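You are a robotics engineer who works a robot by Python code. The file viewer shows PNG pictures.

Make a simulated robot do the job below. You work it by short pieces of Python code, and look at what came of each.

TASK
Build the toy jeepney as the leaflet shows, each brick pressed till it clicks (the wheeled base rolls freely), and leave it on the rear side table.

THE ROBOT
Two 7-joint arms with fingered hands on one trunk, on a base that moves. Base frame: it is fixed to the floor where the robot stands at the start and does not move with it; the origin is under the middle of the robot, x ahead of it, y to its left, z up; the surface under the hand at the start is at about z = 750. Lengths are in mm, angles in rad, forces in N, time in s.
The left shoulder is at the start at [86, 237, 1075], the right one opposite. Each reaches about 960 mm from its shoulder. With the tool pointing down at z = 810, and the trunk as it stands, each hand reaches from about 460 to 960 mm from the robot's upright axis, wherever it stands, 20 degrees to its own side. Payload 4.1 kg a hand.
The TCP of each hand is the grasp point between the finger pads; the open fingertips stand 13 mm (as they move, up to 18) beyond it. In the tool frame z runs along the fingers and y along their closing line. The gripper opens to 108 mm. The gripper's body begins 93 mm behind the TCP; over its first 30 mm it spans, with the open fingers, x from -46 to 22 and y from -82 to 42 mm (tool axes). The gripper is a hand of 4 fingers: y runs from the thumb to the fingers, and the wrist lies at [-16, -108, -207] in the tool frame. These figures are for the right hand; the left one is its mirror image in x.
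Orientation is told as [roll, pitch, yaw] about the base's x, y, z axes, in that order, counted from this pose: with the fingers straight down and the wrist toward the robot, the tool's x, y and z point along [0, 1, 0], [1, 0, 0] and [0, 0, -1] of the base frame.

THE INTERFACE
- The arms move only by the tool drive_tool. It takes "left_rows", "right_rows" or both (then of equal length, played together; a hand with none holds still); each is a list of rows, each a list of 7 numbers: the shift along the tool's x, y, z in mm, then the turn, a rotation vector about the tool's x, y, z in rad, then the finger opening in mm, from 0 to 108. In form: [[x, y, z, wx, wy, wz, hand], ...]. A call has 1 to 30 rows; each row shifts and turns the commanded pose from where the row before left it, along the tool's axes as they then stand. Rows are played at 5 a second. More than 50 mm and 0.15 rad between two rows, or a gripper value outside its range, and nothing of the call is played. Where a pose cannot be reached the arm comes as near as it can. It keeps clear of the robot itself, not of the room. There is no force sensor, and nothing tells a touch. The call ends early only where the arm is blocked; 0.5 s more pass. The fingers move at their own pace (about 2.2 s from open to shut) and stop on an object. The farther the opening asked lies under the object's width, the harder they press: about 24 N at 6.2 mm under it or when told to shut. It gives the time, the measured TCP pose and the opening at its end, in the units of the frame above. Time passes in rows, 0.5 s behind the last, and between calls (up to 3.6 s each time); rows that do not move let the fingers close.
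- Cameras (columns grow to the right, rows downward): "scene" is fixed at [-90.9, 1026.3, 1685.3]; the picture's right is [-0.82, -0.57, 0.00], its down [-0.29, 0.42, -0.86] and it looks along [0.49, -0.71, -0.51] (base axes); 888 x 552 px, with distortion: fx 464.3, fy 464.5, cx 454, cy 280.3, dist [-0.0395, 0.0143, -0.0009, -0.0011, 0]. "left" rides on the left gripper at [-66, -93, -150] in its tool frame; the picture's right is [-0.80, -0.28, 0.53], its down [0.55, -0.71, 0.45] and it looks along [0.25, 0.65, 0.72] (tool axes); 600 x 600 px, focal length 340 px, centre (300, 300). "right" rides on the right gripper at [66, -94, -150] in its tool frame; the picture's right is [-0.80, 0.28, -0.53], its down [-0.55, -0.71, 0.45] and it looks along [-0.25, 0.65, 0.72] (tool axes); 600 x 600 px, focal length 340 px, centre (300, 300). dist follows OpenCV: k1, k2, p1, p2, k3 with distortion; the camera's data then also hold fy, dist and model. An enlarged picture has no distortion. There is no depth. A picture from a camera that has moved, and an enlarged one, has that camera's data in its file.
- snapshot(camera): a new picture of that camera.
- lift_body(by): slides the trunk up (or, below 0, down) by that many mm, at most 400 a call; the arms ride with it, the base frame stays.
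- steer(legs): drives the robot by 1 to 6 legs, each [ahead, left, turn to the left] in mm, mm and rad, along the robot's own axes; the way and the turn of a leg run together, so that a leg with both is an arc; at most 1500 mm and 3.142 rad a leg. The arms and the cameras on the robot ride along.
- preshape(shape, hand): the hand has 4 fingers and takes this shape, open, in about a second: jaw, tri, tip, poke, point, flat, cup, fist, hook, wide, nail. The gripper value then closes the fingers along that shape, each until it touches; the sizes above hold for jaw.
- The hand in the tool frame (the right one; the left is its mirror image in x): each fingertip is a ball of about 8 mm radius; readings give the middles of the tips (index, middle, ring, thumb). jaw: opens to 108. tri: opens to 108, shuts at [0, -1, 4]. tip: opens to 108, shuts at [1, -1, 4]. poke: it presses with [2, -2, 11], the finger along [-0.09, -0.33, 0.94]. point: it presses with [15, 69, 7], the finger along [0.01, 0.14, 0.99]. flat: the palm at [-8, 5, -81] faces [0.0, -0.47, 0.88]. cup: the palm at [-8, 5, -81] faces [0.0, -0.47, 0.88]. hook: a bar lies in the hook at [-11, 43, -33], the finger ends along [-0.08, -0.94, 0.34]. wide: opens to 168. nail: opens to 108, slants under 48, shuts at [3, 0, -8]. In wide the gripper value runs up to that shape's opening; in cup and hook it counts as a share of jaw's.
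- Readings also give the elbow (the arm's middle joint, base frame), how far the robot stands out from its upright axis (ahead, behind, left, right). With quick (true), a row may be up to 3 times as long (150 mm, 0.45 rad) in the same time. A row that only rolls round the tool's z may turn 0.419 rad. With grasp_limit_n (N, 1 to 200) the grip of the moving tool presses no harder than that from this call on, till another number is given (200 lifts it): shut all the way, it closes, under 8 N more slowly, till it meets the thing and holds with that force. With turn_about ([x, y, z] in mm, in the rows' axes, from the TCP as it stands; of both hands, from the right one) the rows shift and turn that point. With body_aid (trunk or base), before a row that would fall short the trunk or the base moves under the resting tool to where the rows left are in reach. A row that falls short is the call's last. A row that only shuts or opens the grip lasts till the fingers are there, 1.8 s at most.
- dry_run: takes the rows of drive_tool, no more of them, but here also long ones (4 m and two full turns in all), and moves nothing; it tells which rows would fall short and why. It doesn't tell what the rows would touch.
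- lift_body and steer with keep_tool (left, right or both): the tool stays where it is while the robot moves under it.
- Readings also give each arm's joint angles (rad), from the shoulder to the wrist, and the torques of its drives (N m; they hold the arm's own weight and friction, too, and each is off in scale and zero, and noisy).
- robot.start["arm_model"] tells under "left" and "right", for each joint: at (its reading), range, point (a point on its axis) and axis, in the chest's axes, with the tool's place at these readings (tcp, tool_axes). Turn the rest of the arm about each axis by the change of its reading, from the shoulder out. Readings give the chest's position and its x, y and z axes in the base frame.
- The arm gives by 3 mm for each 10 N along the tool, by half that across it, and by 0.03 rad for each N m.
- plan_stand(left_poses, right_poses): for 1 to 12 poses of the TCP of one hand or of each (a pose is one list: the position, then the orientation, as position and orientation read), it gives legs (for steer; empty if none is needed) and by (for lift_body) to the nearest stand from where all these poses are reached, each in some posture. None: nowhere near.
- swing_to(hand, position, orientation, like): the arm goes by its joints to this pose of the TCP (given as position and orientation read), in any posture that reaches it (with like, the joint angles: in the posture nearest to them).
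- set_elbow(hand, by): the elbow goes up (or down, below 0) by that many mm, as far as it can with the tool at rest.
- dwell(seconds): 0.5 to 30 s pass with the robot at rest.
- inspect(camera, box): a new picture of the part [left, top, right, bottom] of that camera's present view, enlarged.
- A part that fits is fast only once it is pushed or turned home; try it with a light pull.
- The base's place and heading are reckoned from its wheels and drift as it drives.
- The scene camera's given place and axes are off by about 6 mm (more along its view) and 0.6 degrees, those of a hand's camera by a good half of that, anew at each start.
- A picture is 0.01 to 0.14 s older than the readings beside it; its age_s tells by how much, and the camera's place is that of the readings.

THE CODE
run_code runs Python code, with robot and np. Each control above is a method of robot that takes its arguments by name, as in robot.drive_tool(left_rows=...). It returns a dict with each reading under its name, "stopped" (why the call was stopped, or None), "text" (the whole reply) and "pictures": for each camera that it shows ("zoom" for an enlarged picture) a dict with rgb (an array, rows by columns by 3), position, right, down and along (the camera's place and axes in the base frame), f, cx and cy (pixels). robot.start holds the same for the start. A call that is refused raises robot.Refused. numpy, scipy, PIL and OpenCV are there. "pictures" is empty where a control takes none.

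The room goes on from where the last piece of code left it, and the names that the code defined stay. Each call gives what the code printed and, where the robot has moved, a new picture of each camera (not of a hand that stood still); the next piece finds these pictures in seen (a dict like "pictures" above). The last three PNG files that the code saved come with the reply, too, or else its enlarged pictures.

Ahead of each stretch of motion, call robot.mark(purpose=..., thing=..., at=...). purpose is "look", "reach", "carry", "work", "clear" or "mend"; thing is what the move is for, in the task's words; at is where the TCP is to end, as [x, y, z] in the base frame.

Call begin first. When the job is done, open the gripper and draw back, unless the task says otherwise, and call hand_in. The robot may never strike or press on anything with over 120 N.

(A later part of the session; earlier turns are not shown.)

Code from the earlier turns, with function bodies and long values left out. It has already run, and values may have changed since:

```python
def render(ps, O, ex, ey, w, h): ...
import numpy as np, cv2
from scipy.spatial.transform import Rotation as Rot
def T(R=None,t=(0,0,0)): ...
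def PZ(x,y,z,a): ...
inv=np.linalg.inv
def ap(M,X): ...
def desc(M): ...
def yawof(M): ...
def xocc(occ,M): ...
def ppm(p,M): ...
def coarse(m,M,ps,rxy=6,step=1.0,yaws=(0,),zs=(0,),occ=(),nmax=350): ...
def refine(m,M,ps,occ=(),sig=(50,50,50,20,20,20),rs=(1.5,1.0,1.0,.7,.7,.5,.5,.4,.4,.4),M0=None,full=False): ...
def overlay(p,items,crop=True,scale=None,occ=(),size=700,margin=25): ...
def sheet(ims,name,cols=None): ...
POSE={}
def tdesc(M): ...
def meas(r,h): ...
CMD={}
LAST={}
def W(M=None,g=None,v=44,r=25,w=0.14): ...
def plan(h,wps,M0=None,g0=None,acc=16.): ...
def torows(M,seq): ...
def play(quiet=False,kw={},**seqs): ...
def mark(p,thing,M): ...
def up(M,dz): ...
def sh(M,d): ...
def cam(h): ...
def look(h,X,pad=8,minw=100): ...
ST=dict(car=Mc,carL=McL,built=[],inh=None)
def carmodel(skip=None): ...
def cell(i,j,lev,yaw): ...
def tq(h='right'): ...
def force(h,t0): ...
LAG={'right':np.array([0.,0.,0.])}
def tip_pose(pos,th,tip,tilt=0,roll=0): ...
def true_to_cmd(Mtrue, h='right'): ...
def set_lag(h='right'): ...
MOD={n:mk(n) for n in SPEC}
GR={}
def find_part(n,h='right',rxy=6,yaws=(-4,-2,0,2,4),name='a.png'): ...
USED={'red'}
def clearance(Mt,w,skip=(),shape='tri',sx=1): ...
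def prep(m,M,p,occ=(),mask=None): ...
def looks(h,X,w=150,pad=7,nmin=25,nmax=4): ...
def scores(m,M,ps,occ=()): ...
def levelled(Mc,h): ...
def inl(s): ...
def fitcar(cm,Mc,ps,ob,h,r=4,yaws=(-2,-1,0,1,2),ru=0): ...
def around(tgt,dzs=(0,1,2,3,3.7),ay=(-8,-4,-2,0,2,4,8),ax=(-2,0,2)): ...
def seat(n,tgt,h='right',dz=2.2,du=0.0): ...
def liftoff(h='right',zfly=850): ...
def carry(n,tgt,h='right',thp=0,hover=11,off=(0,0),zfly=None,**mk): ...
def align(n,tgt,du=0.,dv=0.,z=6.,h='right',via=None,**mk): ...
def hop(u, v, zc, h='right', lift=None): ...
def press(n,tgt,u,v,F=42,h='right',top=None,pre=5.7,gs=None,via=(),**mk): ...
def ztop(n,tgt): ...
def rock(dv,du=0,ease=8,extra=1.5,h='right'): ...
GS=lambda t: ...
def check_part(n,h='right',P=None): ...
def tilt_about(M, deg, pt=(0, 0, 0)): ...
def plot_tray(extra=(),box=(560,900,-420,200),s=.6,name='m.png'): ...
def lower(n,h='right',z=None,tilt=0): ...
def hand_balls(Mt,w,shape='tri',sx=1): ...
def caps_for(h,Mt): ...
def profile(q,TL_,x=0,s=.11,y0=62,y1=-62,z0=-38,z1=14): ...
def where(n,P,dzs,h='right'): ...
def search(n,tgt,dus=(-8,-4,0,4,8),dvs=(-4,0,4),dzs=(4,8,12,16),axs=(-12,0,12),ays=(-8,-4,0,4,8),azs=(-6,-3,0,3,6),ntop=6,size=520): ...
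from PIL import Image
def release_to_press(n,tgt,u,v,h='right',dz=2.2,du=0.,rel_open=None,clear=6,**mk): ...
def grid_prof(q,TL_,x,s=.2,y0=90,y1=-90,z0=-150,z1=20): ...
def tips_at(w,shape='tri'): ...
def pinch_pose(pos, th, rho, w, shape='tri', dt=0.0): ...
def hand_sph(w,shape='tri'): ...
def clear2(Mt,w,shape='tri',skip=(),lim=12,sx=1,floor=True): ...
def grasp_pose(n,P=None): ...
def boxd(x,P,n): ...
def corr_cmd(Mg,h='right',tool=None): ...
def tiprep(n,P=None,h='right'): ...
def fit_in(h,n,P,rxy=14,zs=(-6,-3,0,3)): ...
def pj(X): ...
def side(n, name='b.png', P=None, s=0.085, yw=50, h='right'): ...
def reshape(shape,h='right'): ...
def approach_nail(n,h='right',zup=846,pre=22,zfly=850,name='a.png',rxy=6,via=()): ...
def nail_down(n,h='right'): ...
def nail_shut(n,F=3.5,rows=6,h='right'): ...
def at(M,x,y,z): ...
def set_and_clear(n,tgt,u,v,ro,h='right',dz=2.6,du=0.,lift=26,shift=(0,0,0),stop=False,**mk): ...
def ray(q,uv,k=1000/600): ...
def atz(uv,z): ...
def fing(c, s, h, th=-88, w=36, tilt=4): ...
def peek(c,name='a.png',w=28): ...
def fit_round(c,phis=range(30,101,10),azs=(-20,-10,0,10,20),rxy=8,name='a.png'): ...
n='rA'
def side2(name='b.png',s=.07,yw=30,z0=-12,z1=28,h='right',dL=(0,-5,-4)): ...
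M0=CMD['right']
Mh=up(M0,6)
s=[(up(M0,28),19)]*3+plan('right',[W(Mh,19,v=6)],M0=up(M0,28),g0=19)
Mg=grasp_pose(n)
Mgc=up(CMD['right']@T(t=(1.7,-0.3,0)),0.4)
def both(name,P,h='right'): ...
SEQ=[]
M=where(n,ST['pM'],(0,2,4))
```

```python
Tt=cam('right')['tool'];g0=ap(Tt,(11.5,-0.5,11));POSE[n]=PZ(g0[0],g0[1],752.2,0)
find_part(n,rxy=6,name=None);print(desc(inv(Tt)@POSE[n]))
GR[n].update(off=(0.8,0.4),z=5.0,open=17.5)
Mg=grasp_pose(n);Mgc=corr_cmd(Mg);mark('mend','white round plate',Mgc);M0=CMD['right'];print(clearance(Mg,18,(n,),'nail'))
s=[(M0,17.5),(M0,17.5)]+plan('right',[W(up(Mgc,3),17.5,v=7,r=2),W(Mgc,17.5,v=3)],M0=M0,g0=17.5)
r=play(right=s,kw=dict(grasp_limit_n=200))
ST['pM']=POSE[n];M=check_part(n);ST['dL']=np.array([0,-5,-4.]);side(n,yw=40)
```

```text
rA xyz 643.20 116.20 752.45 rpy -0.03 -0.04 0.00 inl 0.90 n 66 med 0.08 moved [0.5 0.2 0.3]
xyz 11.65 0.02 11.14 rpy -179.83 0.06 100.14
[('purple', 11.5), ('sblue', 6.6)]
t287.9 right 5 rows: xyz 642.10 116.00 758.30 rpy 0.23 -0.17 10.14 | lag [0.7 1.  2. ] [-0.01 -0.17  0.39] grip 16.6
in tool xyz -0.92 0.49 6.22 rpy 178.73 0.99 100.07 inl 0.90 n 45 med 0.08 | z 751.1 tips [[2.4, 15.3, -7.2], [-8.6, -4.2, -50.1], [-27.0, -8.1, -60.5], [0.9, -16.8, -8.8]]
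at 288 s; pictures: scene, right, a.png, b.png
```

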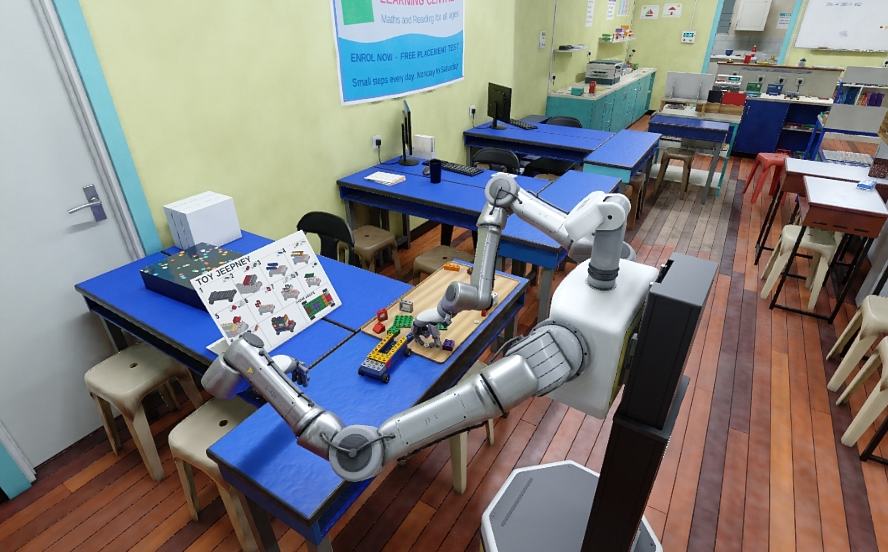

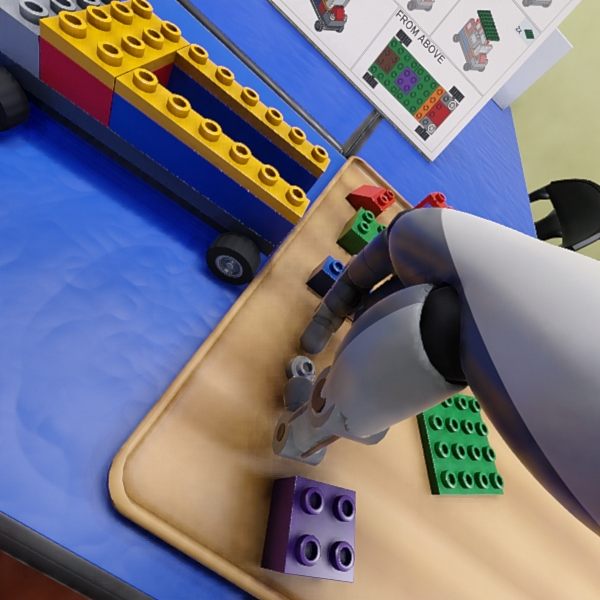

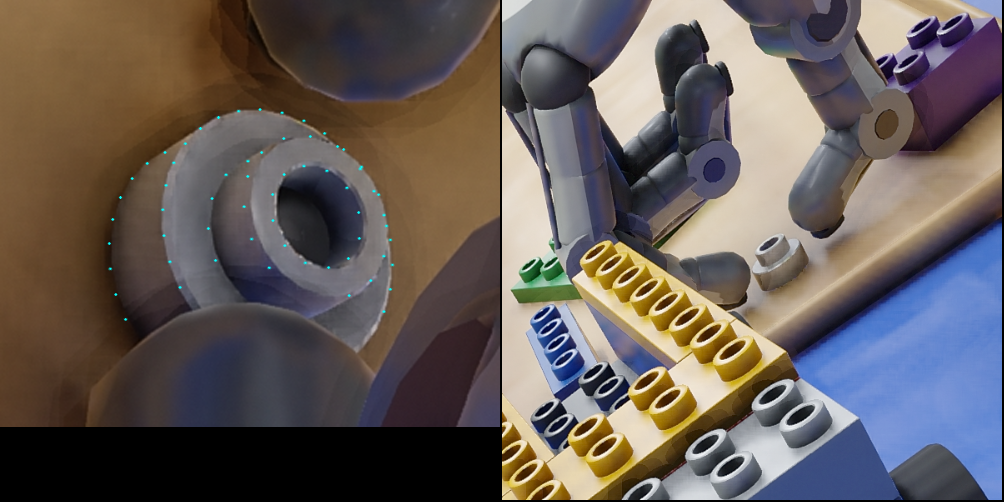

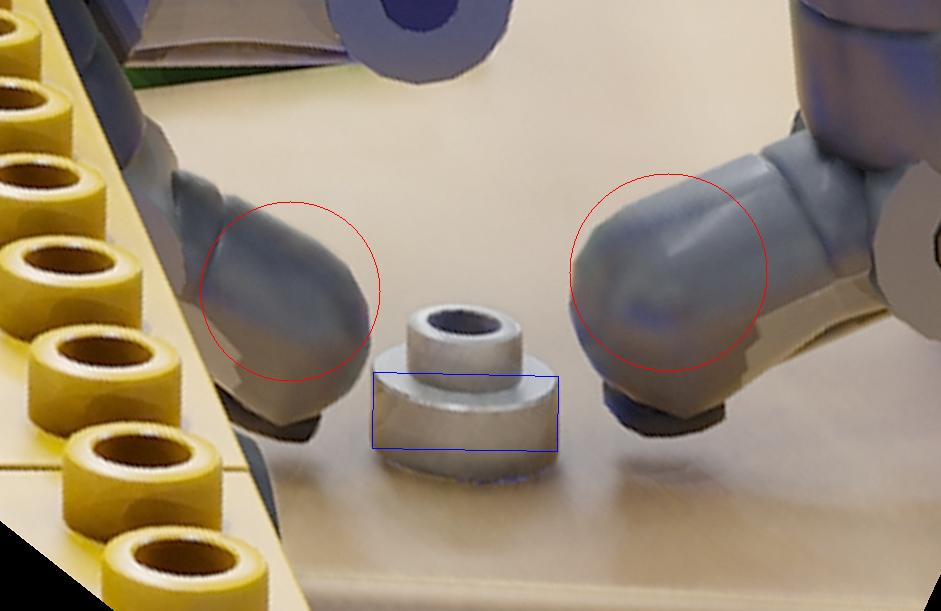

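```python
def hop_round(j,mid,inh=(-1.2,-0.4,5.8),lag=(-0.8,0.2,1.0),nclose=4,F=2.5,shift=(0.8,0,-0.5),th=None):
    Mc=PZ(692.4,254.1,781.2,100.4) if 'carF' not in ST else ST['carF'];M0=CMD['right']@T(t=shift);R_=M0[:3,:3]
    v=(j-1.5)*16;p=ap(Mc,(72-0.6,v-0.6*np.sign(v),19.2+3.9))-R_@np.array(inh)-np.array(lag);MT=T(R_,p);g=6.
    s=[(M0,g)]*nclose+[(up(M0,6),g)]+[(at(M0,*m_),g) for m_ in mid(p)]+[(up(MT,4),g),(MT,g),(MT,g),(MT,20.)]
    mark('carry','white round plate',MT)
    d_=robot.dry_run(right_rows=torows(CMD['right'],s))['text'];assert d_.startswith('every'),d_
    print('steps',[int(np.linalg.norm(a[0][:3,3]-b[0][:3,3])) for a,b in zip(s[1:],s[:-1])])
    return play(right=s,kw=dict(quick=True,grasp_limit_n=F))
r=hop_round(3,lambda p:[(642.5,119,800),(646,170,826),(652,265,829),(p[0]-.5,p[1]-5,823)]);print(r['right_fingertips'])
Image.fromarray(look('left',ap(ST['carL'],np.array([[a,b,c] for a in(45,95) for b in(-20,55) for c in(5,50)])),2)['rgb']).save('b.png')
```

```text
steps [0, 0, 0, 6, 37, 57, 95, 51, 11, 4, 0, 0]
t292.0 right 13 rows: xyz 655.60 322.60 809.60 rpy 0.23 -0.17 10.14 | lag [-1.9  1.5  0.5] [-0.01 -0.17  0.39] grip 19.6
[[2.0, 17.2, -7.1], [-8.4, -3.6, -52.1], [-27.0, -8.1, -60.5], [1.0, -18.3, -9.3]]
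at 292 s; pictures: scene, right, b.png
```

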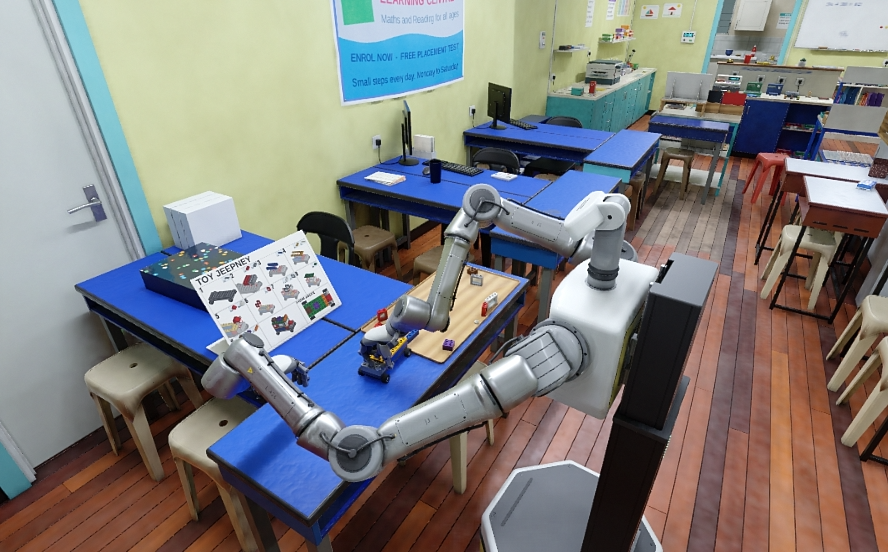

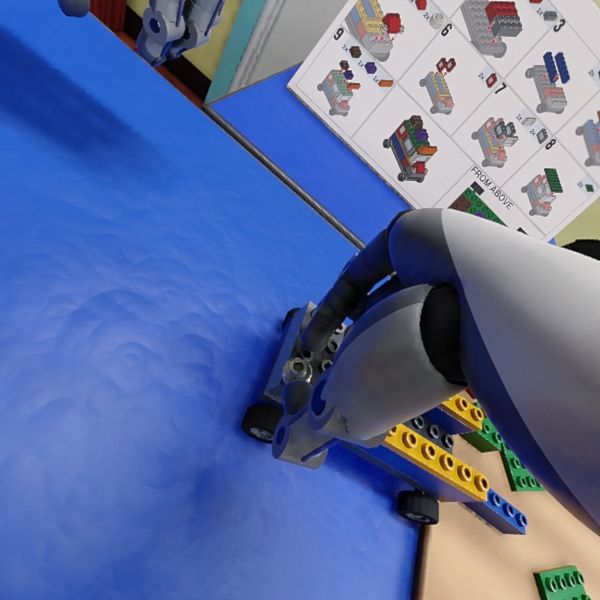

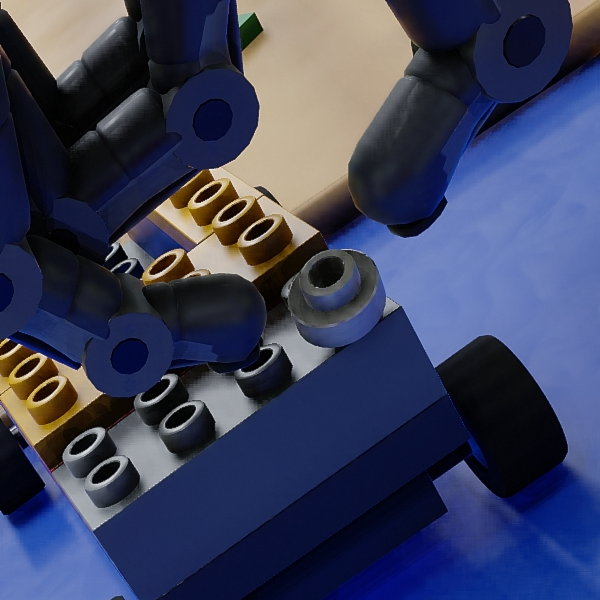

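```python
def incar(p,Mc):
    q=dict(p);X=inv(Mc);q.update(position=ap(X,p['position']),right=X[:3,:3]@p['right'],down=X[:3,:3]@p['down'],along=X[:3,:3]@p['along']);q['caps']=[(ap(X,c),r) for c,r in p['caps']];return q
def carfit(skip=None,ru=0,occ_car=()):
    cm=carmodel(skip);key={'right':'car','left':'carL'};caps=None
    for k in('right','left'):
        Mc=ST[key[k]];ob=xocc(occ_car,Mc) if len(occ_car) else [];c=cam(k);c['h']=k
        X=ap(Mc,cm.X[prep(cm,Mc,c,ob)]);PS=looks(k,X,pad=7+ru)
        if k=='right': Mprev=Mc;caps=PS[0]['caps']
        else:
            for q in PS: q['own']=q['caps'];q['caps']=q['own']+[(ap(Mc@inv(Mprev),c_),r_) for c_,r_ in caps]
        M,info,sd,A=fitcar(cm,Mc,PS,ob,k,4,(-2,-1,0,1,2),ru);ST[key[k]]=M;print(' ',k,desc(M),info)
    ST['Mc']=ST['car'];ST['tool']=cam('right')['tool'];ST['h']='right'
def round_pose(tgt,tl=(-30,-20,-10,0,10,20,30),rxy=4,zs=(-2,-1,0,1,2),dz=4,name='a.png',refit=True):
    m=MOD['rA'];cm=carmodel()
    if refit: carfit(occ_car=xocc(m.occ,up(tgt,3)))
    MC={'right':ST['car'],'left':ST['carL']};X=ap(tgt,np.array([[a,b,c] for a in(-13,13) for b in(-13,13) for c in(0,17)]))
    ps=[incar(look(k,ap(MC[k],X),1,minw=30),MC[k]) for k in MC];ps[1]['caps']=ps[1]['caps']+ps[0]['caps']
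    for p in ps: p['caps']=[(c,r*.85) for c,r in p['caps']]
    res=[]
    for ax in tl:
        for ay in tl:
            M=T(Rot.from_euler('xy',[ax,ay],degrees=True).as_matrix(),tgt[:3,3]+(0,0,dz));M,sc=coarse(m,M,ps,rxy=rxy,step=1.,zs=zs);res.append((sc,M))
    res.sort(key=lambda b:-b[0]);out=[]
    for sc,M in res[:6]:
        M,info=refine(m,M,ps,sig=(20,20,20,20,20,20),rs=(1,1,.7,.7,.5,.5,.4,.4));out.append((scores(m,M,ps),M,info))
    sc,M,info=max(out,key=lambda b:b[0]);a=M[:3,2]
    print('=> du %.2f dv %.2f dz %.2f lean u %.1f v %.1f'%(*(M[:3,3]-tgt[:3,3]),np.degrees(np.arcsin(a[0])),np.degrees(np.arcsin(a[1]))),info)
    print('   tips',np.round(ap(inv(ST['car'])@ST['tool'],LAST['right_fingertips']),1).tolist())
    sheet([overlay(p,[(m,M),(cm,np.eye(4))],crop=[0],size=560,margin=int(7*ppm(p,M))) for p in ps],name);ST['rel']=M;return M
USED.add('rA');tgt=cell(9,3,3,0);ST['tgt']=tgt
M=round_pose(tgt)
```

```text
right xyz 691.59 253.71 780.26 rpy 0.18 0.06 100.31 inl 0.88 n 965 med 0.09
  left xyz 690.03 250.84 778.53 rpy 0.10 -0.27 99.94 inl 0.76 n 1539 med 0.10
=> du 1.44 dv 0.12 dz 3.17 lean u 26.3 v -0.3 inl 0.84 n 115 med 0.07
   tips [[76.4, 5.3, 36.2], [65.7, 26.3, 81.0], [47.1, 30.9, 89.3], [75.5, 40.8, 38.3]]
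at 292 s; pictures: a.png
```

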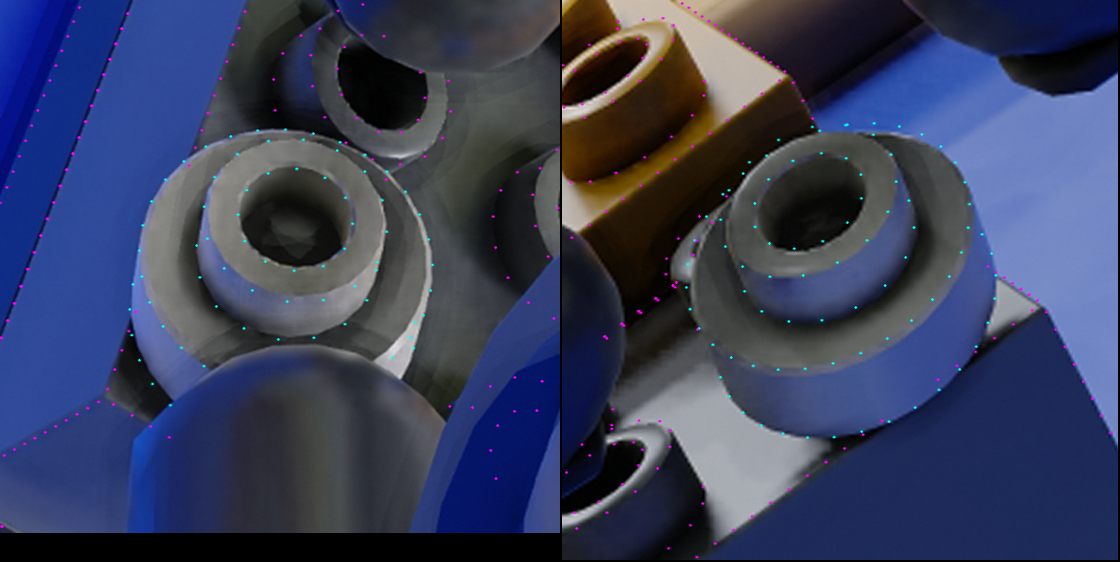

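```python
set_lag('right');print(LAG)
def tipcmd(u,v,z,k=0,dth=0,roll=0,tilt=0,tip=None):
    Mc=ST['Mc'];Mf=PZ(*Mc[:3,3],yawof(Mc));tip=np.array(LAST['right_fingertips'])[k] if tip is None else tip
    return true_to_cmd(tip_pose(ap(Mf,[u,v,z]),yawof(Mc)-90+dth,tip,tilt,roll))
LAG['right']=np.array([-0.5,0.6,0.5])
A=tipcmd(94,7,36.5);B=tipcmd(95,24,26.5);Cc=tipcmd(87.4,24,26.0);mark('mend','white round plate',Cc)
s=plan('right',[W(A,v=12,r=5),W(B,v=10,r=2),W(Cc,v=2.5)])
r=play(right=s);M=round_pose(tgt)
```

```text
{'right': array([-1.31362456,  1.87847314,  0.14557854])}
t293.9 right 7 rows: xyz 634.90 331.20 800.00 rpy -0.11 -0.17 10.71 | lag [-1.4  1.4  1.3] [-0.08 -0.19  0.4 ] grip 19.6
  right xyz 693.20 252.84 780.84 rpy 0.24 -0.10 100.54 inl 0.87 n 662 med 0.10
  left xyz 690.19 249.53 778.73 rpy 0.24 -0.09 99.96 inl 0.75 n 1462 med 0.09
=> du 0.13 dv -0.17 dz 2.63 lean u 19.3 v 0.2 inl 0.82 n 38 med 0.11
   tips [[89.4, 24.2, 25.9], [78.4, 46.9, 70.2], [60.4, 49.8, 79.2], [88.1, 60.1, 27.7]]
at 294 s; pictures: scene, right, a.png
```

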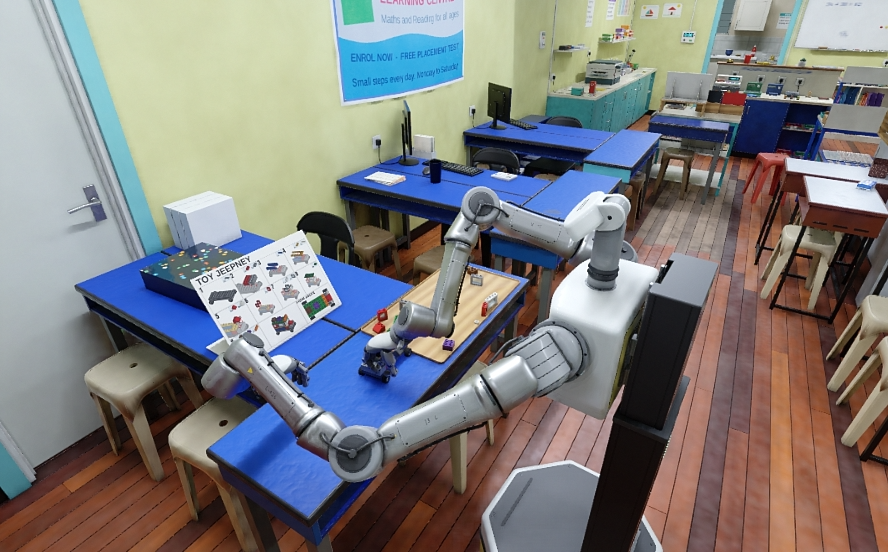

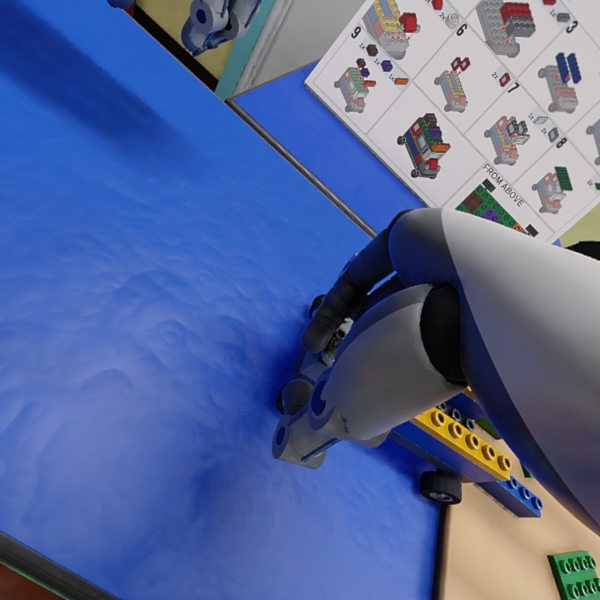

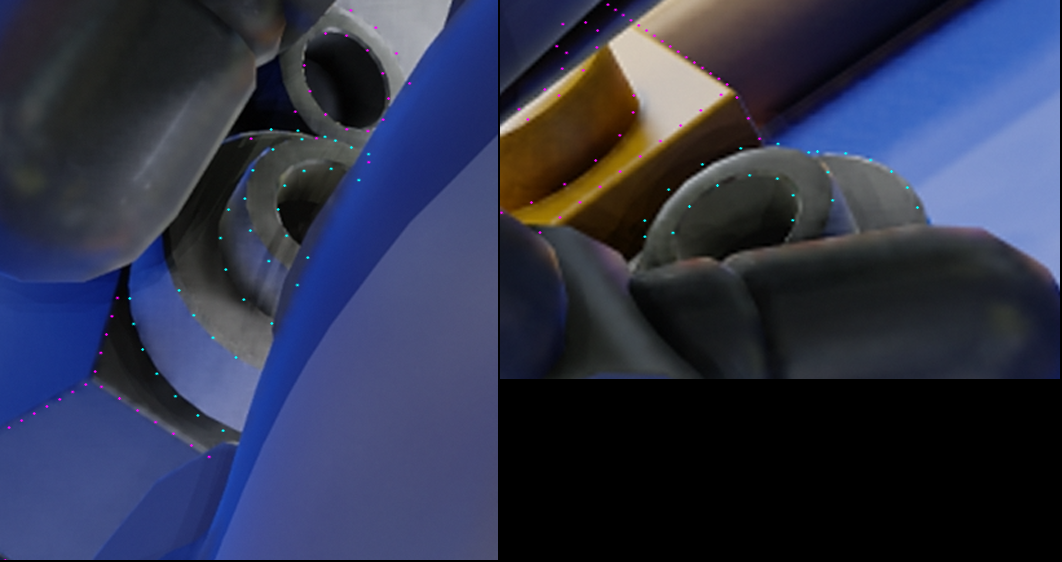

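```python
set_lag('right');M0=CMD['right'];ZS=19.2+10.45
def pose2(j,zi,zr,ti,tr,du=0.,dv=3.2):
    # index nail zi and ring nail zr above the top of the seated studs, index over the round plate of row j
    roll=np.degrees(np.arcsin(((zi-zr)+(ti[2]-tr[2]))/(ti[0]-tr[0])))
    return tipcmd(72+du,(j-1.5)*16+dv,ZS+9.5+zi,roll=roll,tip=ti)
ti=np.array([9,43,4.]);tr=np.array([-28,44,0.]);A=pose2(3,14,10,ti,tr);mark('work','white round plate',A)
fw=PZ(0,0,0,yawof(ST['Mc']))[:3,0]
play(right=plan('right',[W(sh(M0,fw*4+(0,0,4)),v=6,r=2),W(sh(M0,fw*4+(0,0,26)),v=14,r=8),W(up(A,4),40,v=16)]),kw=dict(grasp_limit_n=200),quiet=True)
reshape('jaw');A=pose2(3,11,7,ti,tr)
r=play(right=plan('right',[W(A,70,v=5)])+[(A,70)]*2);ST['t0']=tq('right');print(r['right_fingertips'])
M=round_pose(tgt);set_lag('right')
```

```text
t298.2 right 6 rows: xyz 611.70 298.80 833.20 rpy 12.38 0.06 10.77 | lag [-0.7 -1.1  1.4] [-0.12  0.04  0.23] grip 66.6
[[7.6, 40.8, 5.1], [-10.6, 42.0, 3.8], [-27.0, 42.6, -0.1], [-4.0, -37.8, 3.8]]
  right xyz 691.70 253.96 780.47 rpy 0.37 0.06 100.39 inl 0.89 n 694 med 0.06
  left xyz 690.15 249.87 778.78 rpy 0.10 -0.15 99.96 inl 0.77 n 2001 med 0.11
=> du 0.04 dv 0.14 dz 3.15 lean u 24.3 v -2.6 inl 0.81 n 113 med 0.11
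   tips [[70.0, 28.7, 48.8], [51.9, 27.4, 46.1], [35.1, 26.6, 46.4], [57.9, 107.2, 47.2]]
at 298 s; pictures: scene, right, a.png
```

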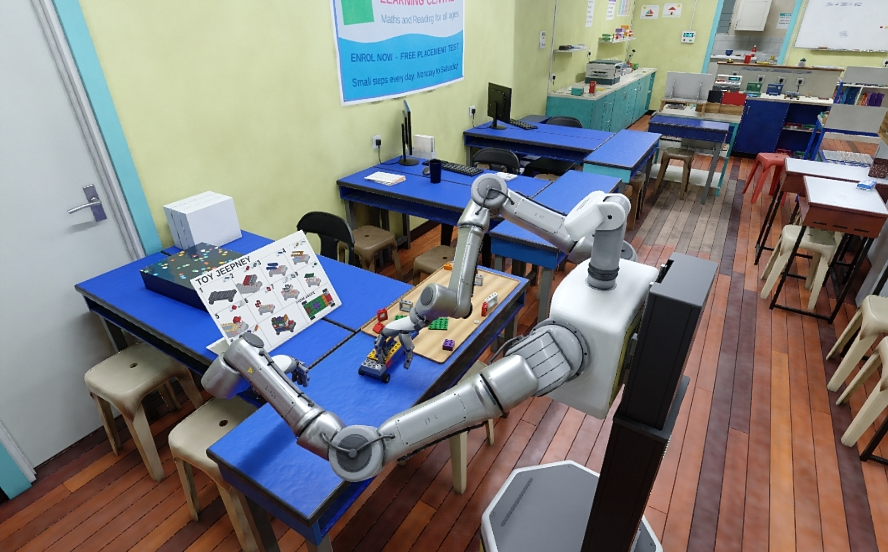

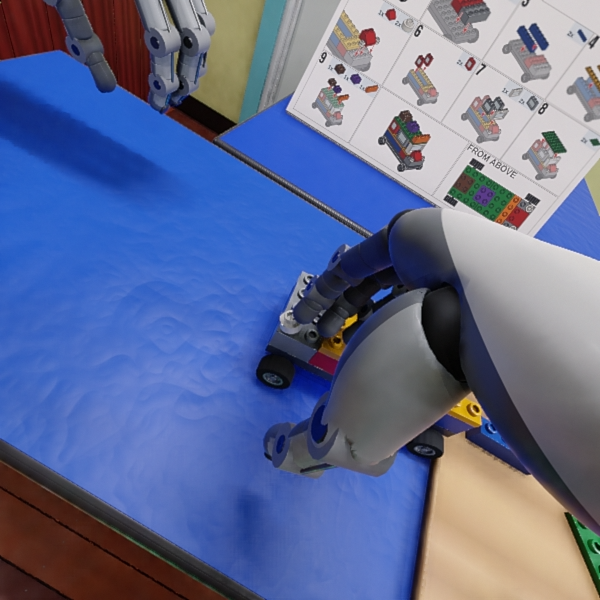

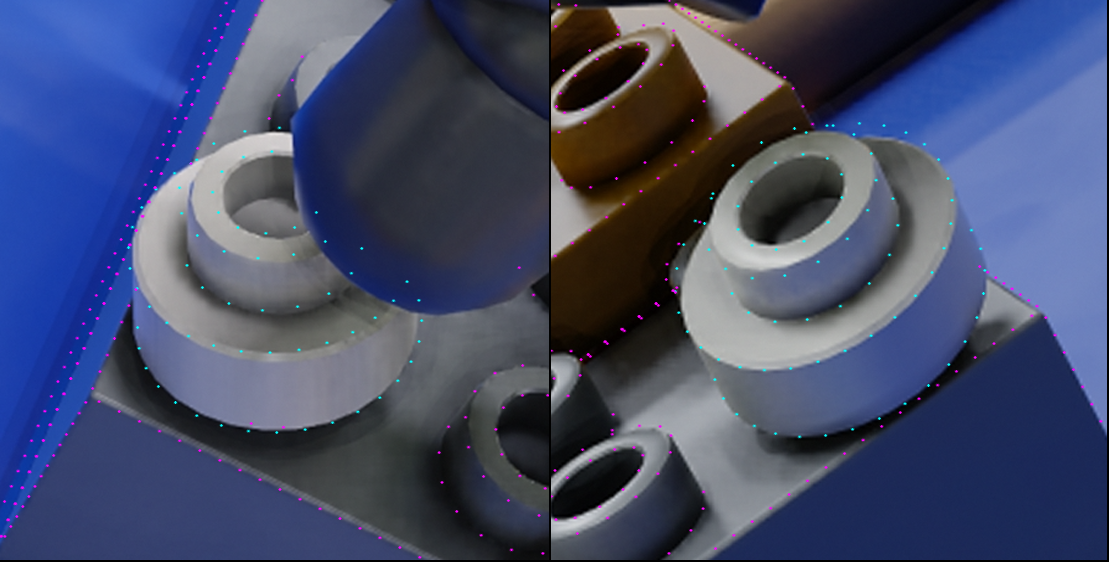

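```python
ti=np.array([8.6,42.3,4.4]);tr=np.array([-27.3,43.5,0.])
def press2(j,seq,**k):
    S=[(pose2(j,a,b,ti,tr,**k),70) for a,b in seq];mark('work','white round plate',S[-1][0])
    play(right=S);print('   force',force('right',ST['t0']))
press2(3,[(7,3.5),(4.5,1),(2,-1.5),(-1,-4.5),(-4,-7.5),(-7,-9.5),(-10,-10.7),(-12,-11)],du=0.5)
M=round_pose(tgt,dz=1.5)
```

```text
t300.3 right 8 rows: xyz 613.30 303.60 823.80 rpy 5.90 -2.41 10.37 | lag [ 1.7  1.5 13.7] [ 0.89 -2.28 -0.01] grip 72.0
   force [-10.6   1.7  31.4]
  right xyz 696.69 252.58 780.66 rpy 0.70 0.42 103.09 inl 0.35 n 640 med 0.18
  left xyz 691.25 248.27 778.67 rpy -0.22 0.43 99.94 inl 0.57 n 1937 med 0.13
=> du 2.42 dv -0.30 dz 2.48 lean u 23.7 v -3.1 inl 0.69 n 109 med 0.15
   tips [[75.6, 26.5, 42.0], [56.4, 26.3, 39.6], [37.6, 27.9, 41.8], [65.6, 113.0, 36.9]]
at 301 s; pictures: scene, right, a.png
```

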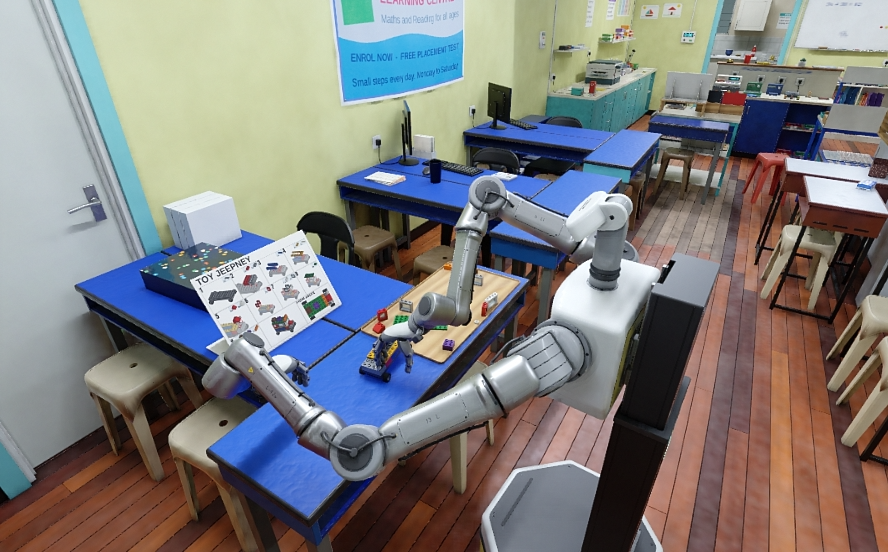

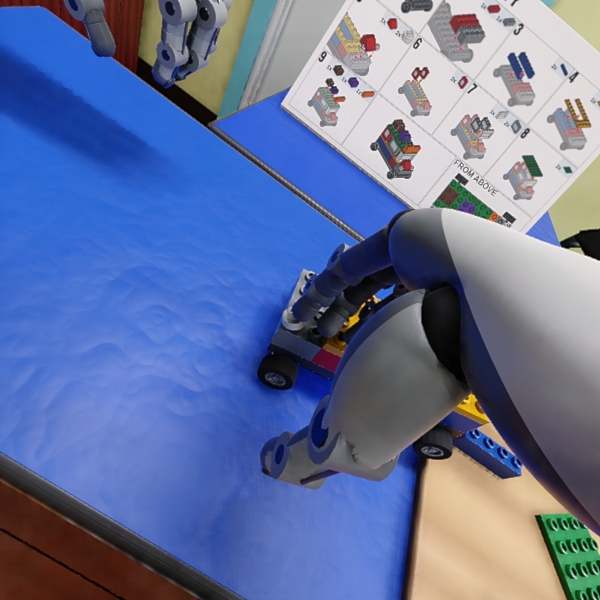

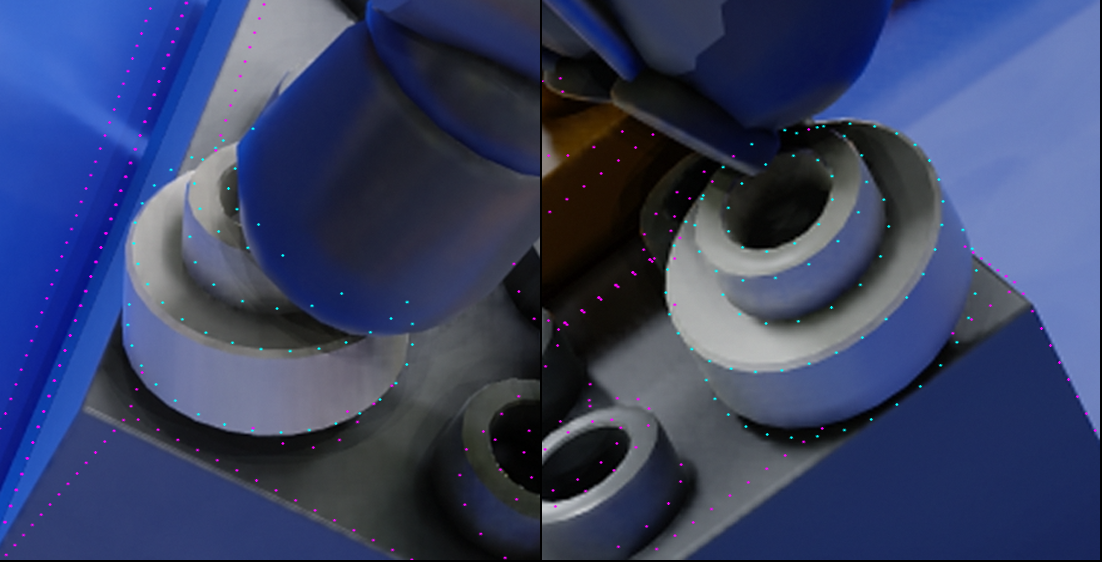

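```python
import inspect as _i
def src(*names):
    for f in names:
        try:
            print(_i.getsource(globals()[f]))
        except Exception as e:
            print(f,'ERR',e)
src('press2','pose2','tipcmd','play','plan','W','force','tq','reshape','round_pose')
print(ZS)
print(list(ST.keys()))
```

```text
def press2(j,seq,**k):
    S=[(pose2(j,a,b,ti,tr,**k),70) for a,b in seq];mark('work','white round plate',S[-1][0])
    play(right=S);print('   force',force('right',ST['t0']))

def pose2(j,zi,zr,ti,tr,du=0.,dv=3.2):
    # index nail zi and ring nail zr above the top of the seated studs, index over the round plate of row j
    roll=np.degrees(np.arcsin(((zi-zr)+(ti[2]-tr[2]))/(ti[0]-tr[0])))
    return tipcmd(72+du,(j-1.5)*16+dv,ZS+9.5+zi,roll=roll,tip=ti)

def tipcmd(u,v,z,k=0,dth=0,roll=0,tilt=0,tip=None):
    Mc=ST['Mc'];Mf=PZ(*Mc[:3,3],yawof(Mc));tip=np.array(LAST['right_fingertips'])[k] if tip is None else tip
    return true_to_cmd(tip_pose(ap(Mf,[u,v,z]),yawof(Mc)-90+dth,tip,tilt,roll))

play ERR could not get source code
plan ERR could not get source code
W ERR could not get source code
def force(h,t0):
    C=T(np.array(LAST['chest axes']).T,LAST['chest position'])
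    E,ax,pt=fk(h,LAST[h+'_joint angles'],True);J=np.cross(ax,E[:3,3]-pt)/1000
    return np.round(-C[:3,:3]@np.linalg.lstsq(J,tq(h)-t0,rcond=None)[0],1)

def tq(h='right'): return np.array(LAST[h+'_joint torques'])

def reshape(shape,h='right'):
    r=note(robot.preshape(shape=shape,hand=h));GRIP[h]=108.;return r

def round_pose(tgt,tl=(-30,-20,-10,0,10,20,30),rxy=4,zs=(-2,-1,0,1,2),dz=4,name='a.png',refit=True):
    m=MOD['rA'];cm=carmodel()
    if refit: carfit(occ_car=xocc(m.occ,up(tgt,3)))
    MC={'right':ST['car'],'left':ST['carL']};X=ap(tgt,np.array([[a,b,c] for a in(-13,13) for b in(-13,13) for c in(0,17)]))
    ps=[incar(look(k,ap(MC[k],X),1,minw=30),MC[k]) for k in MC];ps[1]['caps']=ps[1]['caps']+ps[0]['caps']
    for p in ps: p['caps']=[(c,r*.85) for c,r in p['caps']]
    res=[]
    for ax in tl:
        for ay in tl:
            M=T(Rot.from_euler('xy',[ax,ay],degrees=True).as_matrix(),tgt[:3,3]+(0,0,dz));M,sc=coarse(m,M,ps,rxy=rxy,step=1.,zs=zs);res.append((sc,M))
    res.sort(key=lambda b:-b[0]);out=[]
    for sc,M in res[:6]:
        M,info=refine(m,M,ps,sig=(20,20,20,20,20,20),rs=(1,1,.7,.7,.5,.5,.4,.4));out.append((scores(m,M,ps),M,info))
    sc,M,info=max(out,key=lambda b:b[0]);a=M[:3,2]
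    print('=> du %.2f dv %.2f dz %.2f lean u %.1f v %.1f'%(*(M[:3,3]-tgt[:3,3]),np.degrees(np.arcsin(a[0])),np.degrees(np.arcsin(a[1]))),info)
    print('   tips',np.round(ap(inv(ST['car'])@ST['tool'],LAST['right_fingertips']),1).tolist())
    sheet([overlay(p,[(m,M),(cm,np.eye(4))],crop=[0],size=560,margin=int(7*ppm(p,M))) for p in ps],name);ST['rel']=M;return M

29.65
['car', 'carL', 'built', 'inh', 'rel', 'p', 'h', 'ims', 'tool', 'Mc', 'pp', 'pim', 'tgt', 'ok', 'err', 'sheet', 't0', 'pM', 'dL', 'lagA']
at 301 s; pictures: none, as the robot has not moved
```

```python
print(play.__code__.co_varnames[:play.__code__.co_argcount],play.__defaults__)
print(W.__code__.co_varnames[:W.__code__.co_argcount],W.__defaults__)
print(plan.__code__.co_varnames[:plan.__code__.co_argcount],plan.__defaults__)
C0=PZ(691.7,254,780.6,100.4);C0L=PZ(690.1,249.9,778.8,100.)
Xc=np.array([[a,b,c] for a in(-95,95) for b in(-50,50) for c in(-30,45)])
q=look('right',ap(C0,Xc),1,minw=40);q2=look('left',ap(C0L,Xc),1,minw=40)
Image.fromarray(q['rgb']).save('a.png');Image.fromarray(q2['rgb']).save('b.png')
print(q['rgb'].shape,q2['rgb'].shape)
print(desc(ST['car']),desc(ST['carL']),tdesc(CMD['right']),tdesc(meas(LAST,'right')),LAST['right_fingertips'])
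print(force('right',ST['t0']))
```

```text
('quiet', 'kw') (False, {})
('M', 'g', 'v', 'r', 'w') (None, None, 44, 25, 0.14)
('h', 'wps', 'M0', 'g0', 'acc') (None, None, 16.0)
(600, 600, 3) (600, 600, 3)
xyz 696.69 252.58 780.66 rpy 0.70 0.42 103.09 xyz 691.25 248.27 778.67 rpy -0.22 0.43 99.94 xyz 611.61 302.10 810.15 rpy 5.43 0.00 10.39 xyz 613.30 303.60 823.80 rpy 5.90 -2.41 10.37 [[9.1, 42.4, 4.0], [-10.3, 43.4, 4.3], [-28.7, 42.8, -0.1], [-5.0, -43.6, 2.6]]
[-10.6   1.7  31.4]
at 301 s; pictures: a.png, b.png
```

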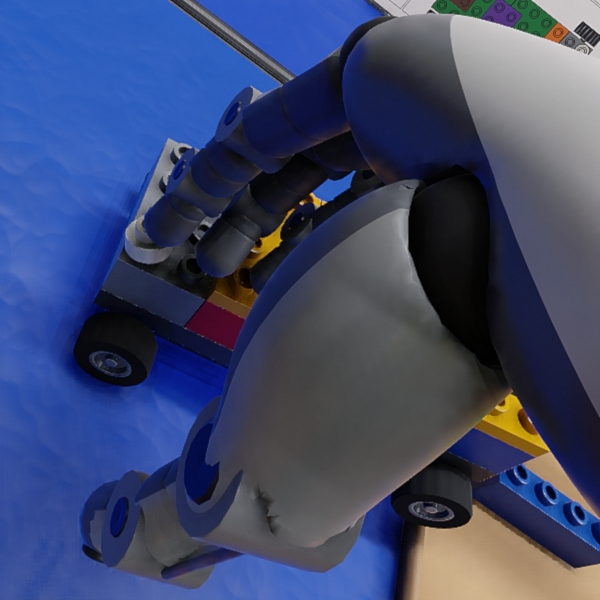

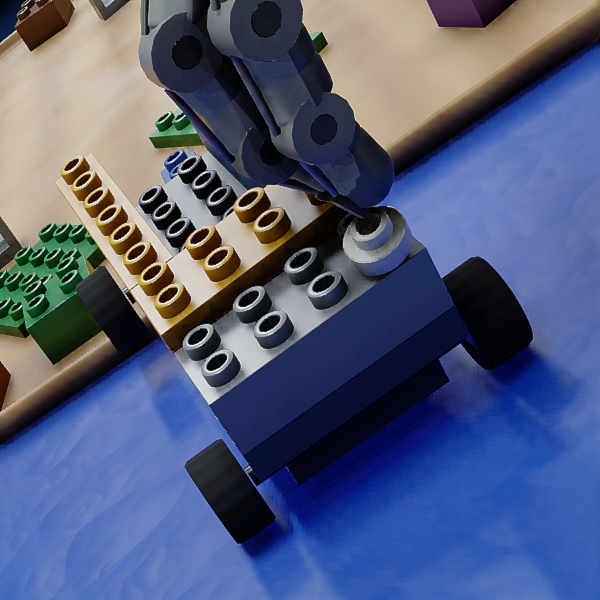

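```python
tg=cell(9,3,3,0)
Xr=ap(tg,np.array([[a,b,c] for a in(-16,16) for b in(-16,16) for c in(-3,22)]))
q=look('right',ap(C0,Xr),1,minw=30);q2=look('left',ap(C0L,Xr),1,minw=30)
G=lambda im,g=.7:(255*(im/255.)**g).astype(np.uint8)
sheet([G(q['rgb']),G(q2['rgb'])],'a.png')
r=robot.inspect(camera='scene',box=[0,0,888,552])
p=robot.snapshot(camera='scene')['pictures']['scene']
print({k:v for k,v in p.items() if k!='rgb'})
def pj(p,X):
    X=np.atleast_2d(X)-p['position'];z=X@p['along'];return np.c_[p['cx']+p['f']*(X@p['right'])/z,p['cy']+p['f']*(X@p['down'])/z]
c=pj({k:np.array(v) for k,v in p.items()},C0[:3,3])[0];print(c)
z=robot.inspect(camera='scene',box=[int(c[0]-55),int(c[1]-45),int(c[0]+55),int(c[1]+35)])['pictures']['zoom']
Image.fromarray(z['rgb']).save('b.png')
```

```text
{'position': array([ -90.9, 1026.3, 1685.3]), 'right': array([-0.8213, -0.5705,  0.    ]), 'down': array([-0.2893,  0.4166, -0.8618]), 'along': array([ 0.4916, -0.7078, -0.5072]), 'f': 464.3, 'cx': 454.0, 'cy': 280.3, 'fy': 464.5, 'dist': array([-0.0395,  0.0143, -0.0009, -0.0011,  0.    ]), 'model': 'radial', 'age_s': 0.026}
[386.48621485 357.62325458]
at 301 s; pictures: a.png, b.png
```

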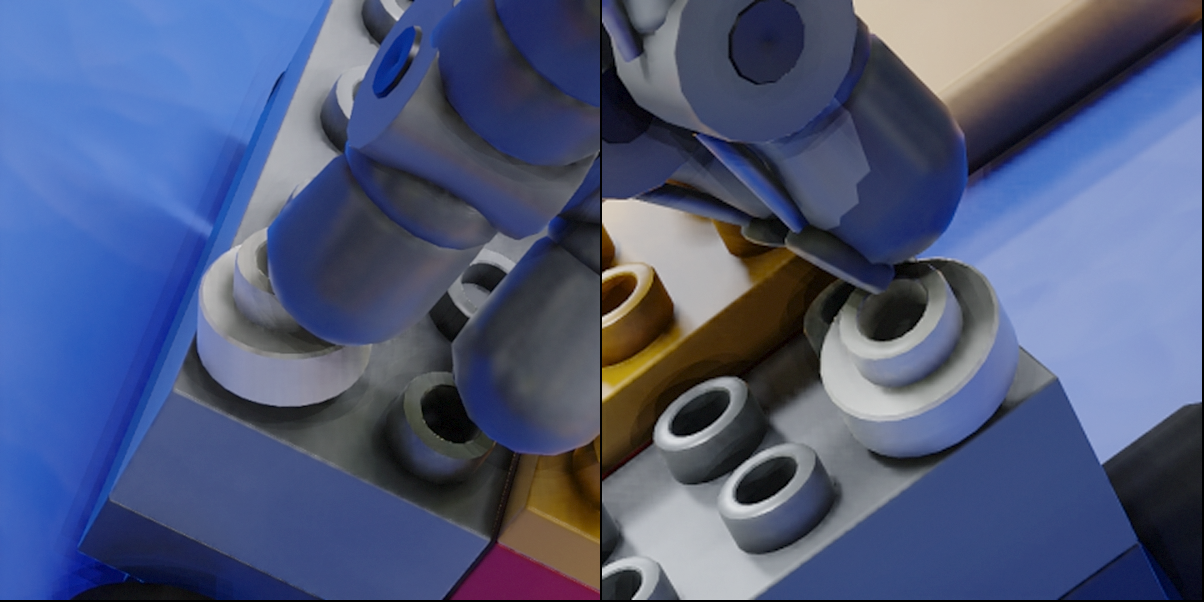

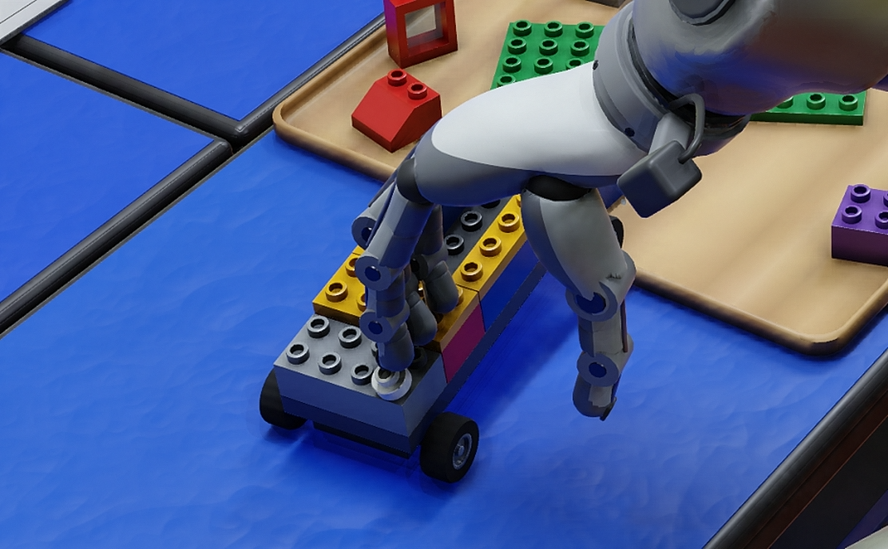

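```python
M0=CMD['right'];Mm=meas(LAST,'right')
# go back to the measured (sagged) pose first so the fingers do not scrape, then rise
S=[(up(M0,z),70) for z in (3,6,9,11.5,13.5,15.5,18,22,27)]
mark('mend','white round plate',S[-1][0])
play(right=S)
print(force('right',ST['t0']))
ST['car']=C0.copy();ST['carL']=C0L.copy()
tgt=cell(9,3,3,0)
carfit(ru=8,occ_car=xocc(MOD['rA'].occ,up(tgt,3)))
M=round_pose(tgt,dz=3,refit=False)
```

```text
t303.4 right 9 rows: xyz 612.00 301.10 837.50 rpy 5.39 -0.06 10.49 | lag [ 0.4 -1.   0.4] [-0.04 -0.07  0.09] grip 72.6
[-4.1 -2.   3.4]
Traceback (most recent call last):
  File "code169", line 9, in <module>
    carfit(ru=8,occ_car=xocc(MOD['rA'].occ,up(tgt,3)))
    ~~~~~~^^^^^^^^^^^^^^^^^^^^^^^^^^^^^^^^^^^^^^^^^^^^
  File "code160", line 4, in carfit
    cm=carmodel(skip);key={'right':'car','left':'carL'};caps=None
  File "code25", line 15, in carmodel
    m=base_model()
  File "code44", line 5, in base_model
    P=G['P'];m=Model();a=5*P-G.get('bgap',0.1);b=2*P-G.get('bgap',0.1)
      ~^^^^^
TypeError: 'function' object is not subscriptable
at 303 s; pictures: scene, right
```

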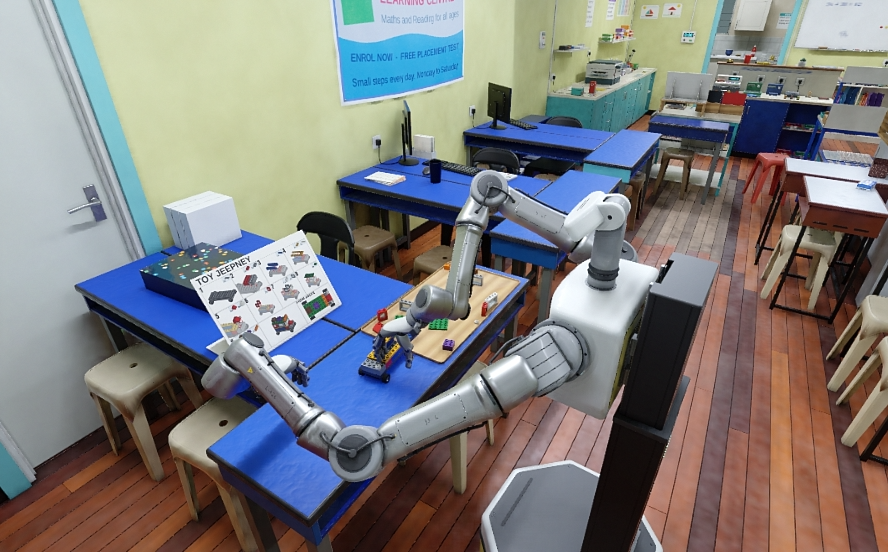

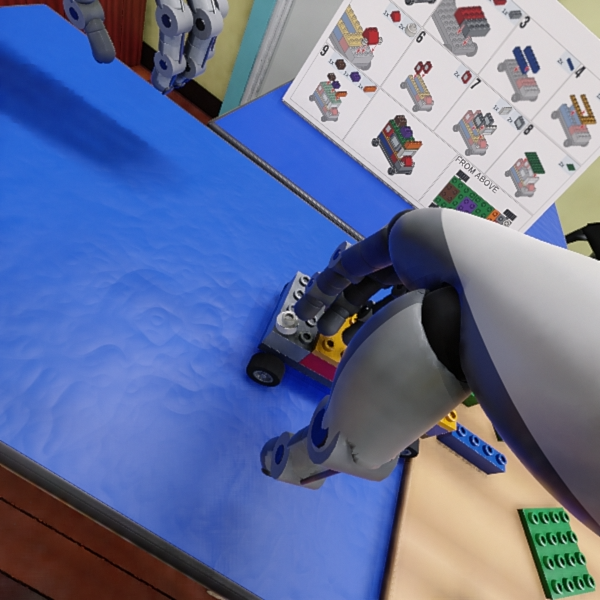

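```python
import linecache,re,gc
keys=[k for k in linecache.cache if str(k).startswith('code')]
print(len(keys),keys[:5])
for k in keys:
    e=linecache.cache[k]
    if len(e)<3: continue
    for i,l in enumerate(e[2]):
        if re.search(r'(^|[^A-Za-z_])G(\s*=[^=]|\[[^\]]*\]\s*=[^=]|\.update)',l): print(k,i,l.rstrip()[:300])
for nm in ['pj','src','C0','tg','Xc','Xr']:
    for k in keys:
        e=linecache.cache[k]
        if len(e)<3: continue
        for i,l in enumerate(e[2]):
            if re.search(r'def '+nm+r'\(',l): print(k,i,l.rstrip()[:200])
```

```text
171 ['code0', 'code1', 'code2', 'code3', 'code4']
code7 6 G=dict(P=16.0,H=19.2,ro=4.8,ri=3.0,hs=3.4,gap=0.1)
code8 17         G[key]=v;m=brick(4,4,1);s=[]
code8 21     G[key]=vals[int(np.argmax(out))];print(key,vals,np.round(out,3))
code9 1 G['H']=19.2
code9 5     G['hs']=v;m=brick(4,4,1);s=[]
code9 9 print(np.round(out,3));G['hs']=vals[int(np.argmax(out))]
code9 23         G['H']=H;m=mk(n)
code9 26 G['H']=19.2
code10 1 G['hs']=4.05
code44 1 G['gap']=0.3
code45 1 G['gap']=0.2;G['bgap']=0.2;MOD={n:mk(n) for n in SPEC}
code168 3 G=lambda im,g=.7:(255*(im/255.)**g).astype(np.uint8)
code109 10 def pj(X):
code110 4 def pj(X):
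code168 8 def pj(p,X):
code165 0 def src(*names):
at 303 s; pictures: none, as the robot has not moved
```

```python
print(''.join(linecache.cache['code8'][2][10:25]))
G=dict(P=16.0,H=19.2,ro=4.8,ri=3.0,hs=4.05,gap=0.2,bgap=0.2)
# find stud radii from an existing model
m=MOD['rA'];X=m.X;top=X[np.abs(X[:,2]-X[:,2].max())<1e-3];print(X[:,2].max(),np.unique(np.round(np.hypot(top[:,0],top[:,1]),2)))
def gam(im,g=.7): return (255*(im/255.)**g).astype(np.uint8)
```

```text
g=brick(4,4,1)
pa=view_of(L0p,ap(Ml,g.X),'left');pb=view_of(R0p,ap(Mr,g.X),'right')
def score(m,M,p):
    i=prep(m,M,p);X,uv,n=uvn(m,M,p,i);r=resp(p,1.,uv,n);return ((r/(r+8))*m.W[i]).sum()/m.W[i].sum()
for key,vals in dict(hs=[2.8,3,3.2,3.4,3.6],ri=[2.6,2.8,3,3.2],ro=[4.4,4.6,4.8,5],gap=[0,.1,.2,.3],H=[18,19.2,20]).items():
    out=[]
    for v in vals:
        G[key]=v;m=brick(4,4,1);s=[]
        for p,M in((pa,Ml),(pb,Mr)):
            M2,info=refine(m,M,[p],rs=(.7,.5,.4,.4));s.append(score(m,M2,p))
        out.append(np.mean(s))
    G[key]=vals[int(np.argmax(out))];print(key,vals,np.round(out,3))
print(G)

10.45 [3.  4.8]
at 303 s; pictures: none, as the robot has not moved
```

```python
ST['car']=C0.copy();ST['carL']=C0L.copy()
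tgt=cell(9,3,3,0)
carfit(ru=8,occ_car=xocc(MOD['rA'].occ,up(tgt,3)))
M=round_pose(tgt,dz=3,refit=False)
print(tdesc(meas(LAST,'right')),LAST['right_fingertips'])
```

```text
right xyz 692.44 252.44 780.11 rpy 0.39 -0.01 100.28 inl 0.92 n 729 med 0.07
  left xyz 691.25 248.92 778.89 rpy -0.06 -0.07 99.79 inl 0.77 n 2027 med 0.10
=> du 0.05 dv -0.08 dz 3.09 lean u 21.1 v -4.2 inl 0.87 n 125 med 0.13
   tips [[72.0, 27.2, 53.9], [53.6, 26.8, 51.9], [36.4, 27.2, 53.7], [58.5, 113.8, 53.5]]
xyz 612.00 301.10 837.50 rpy 5.39 -0.06 10.49 [[8.2, 43.0, 4.1], [-10.3, 43.4, 4.3], [-27.2, 42.9, 0.8], [-5.0, -43.6, 2.6]]
at 303 s; pictures: a.png
```

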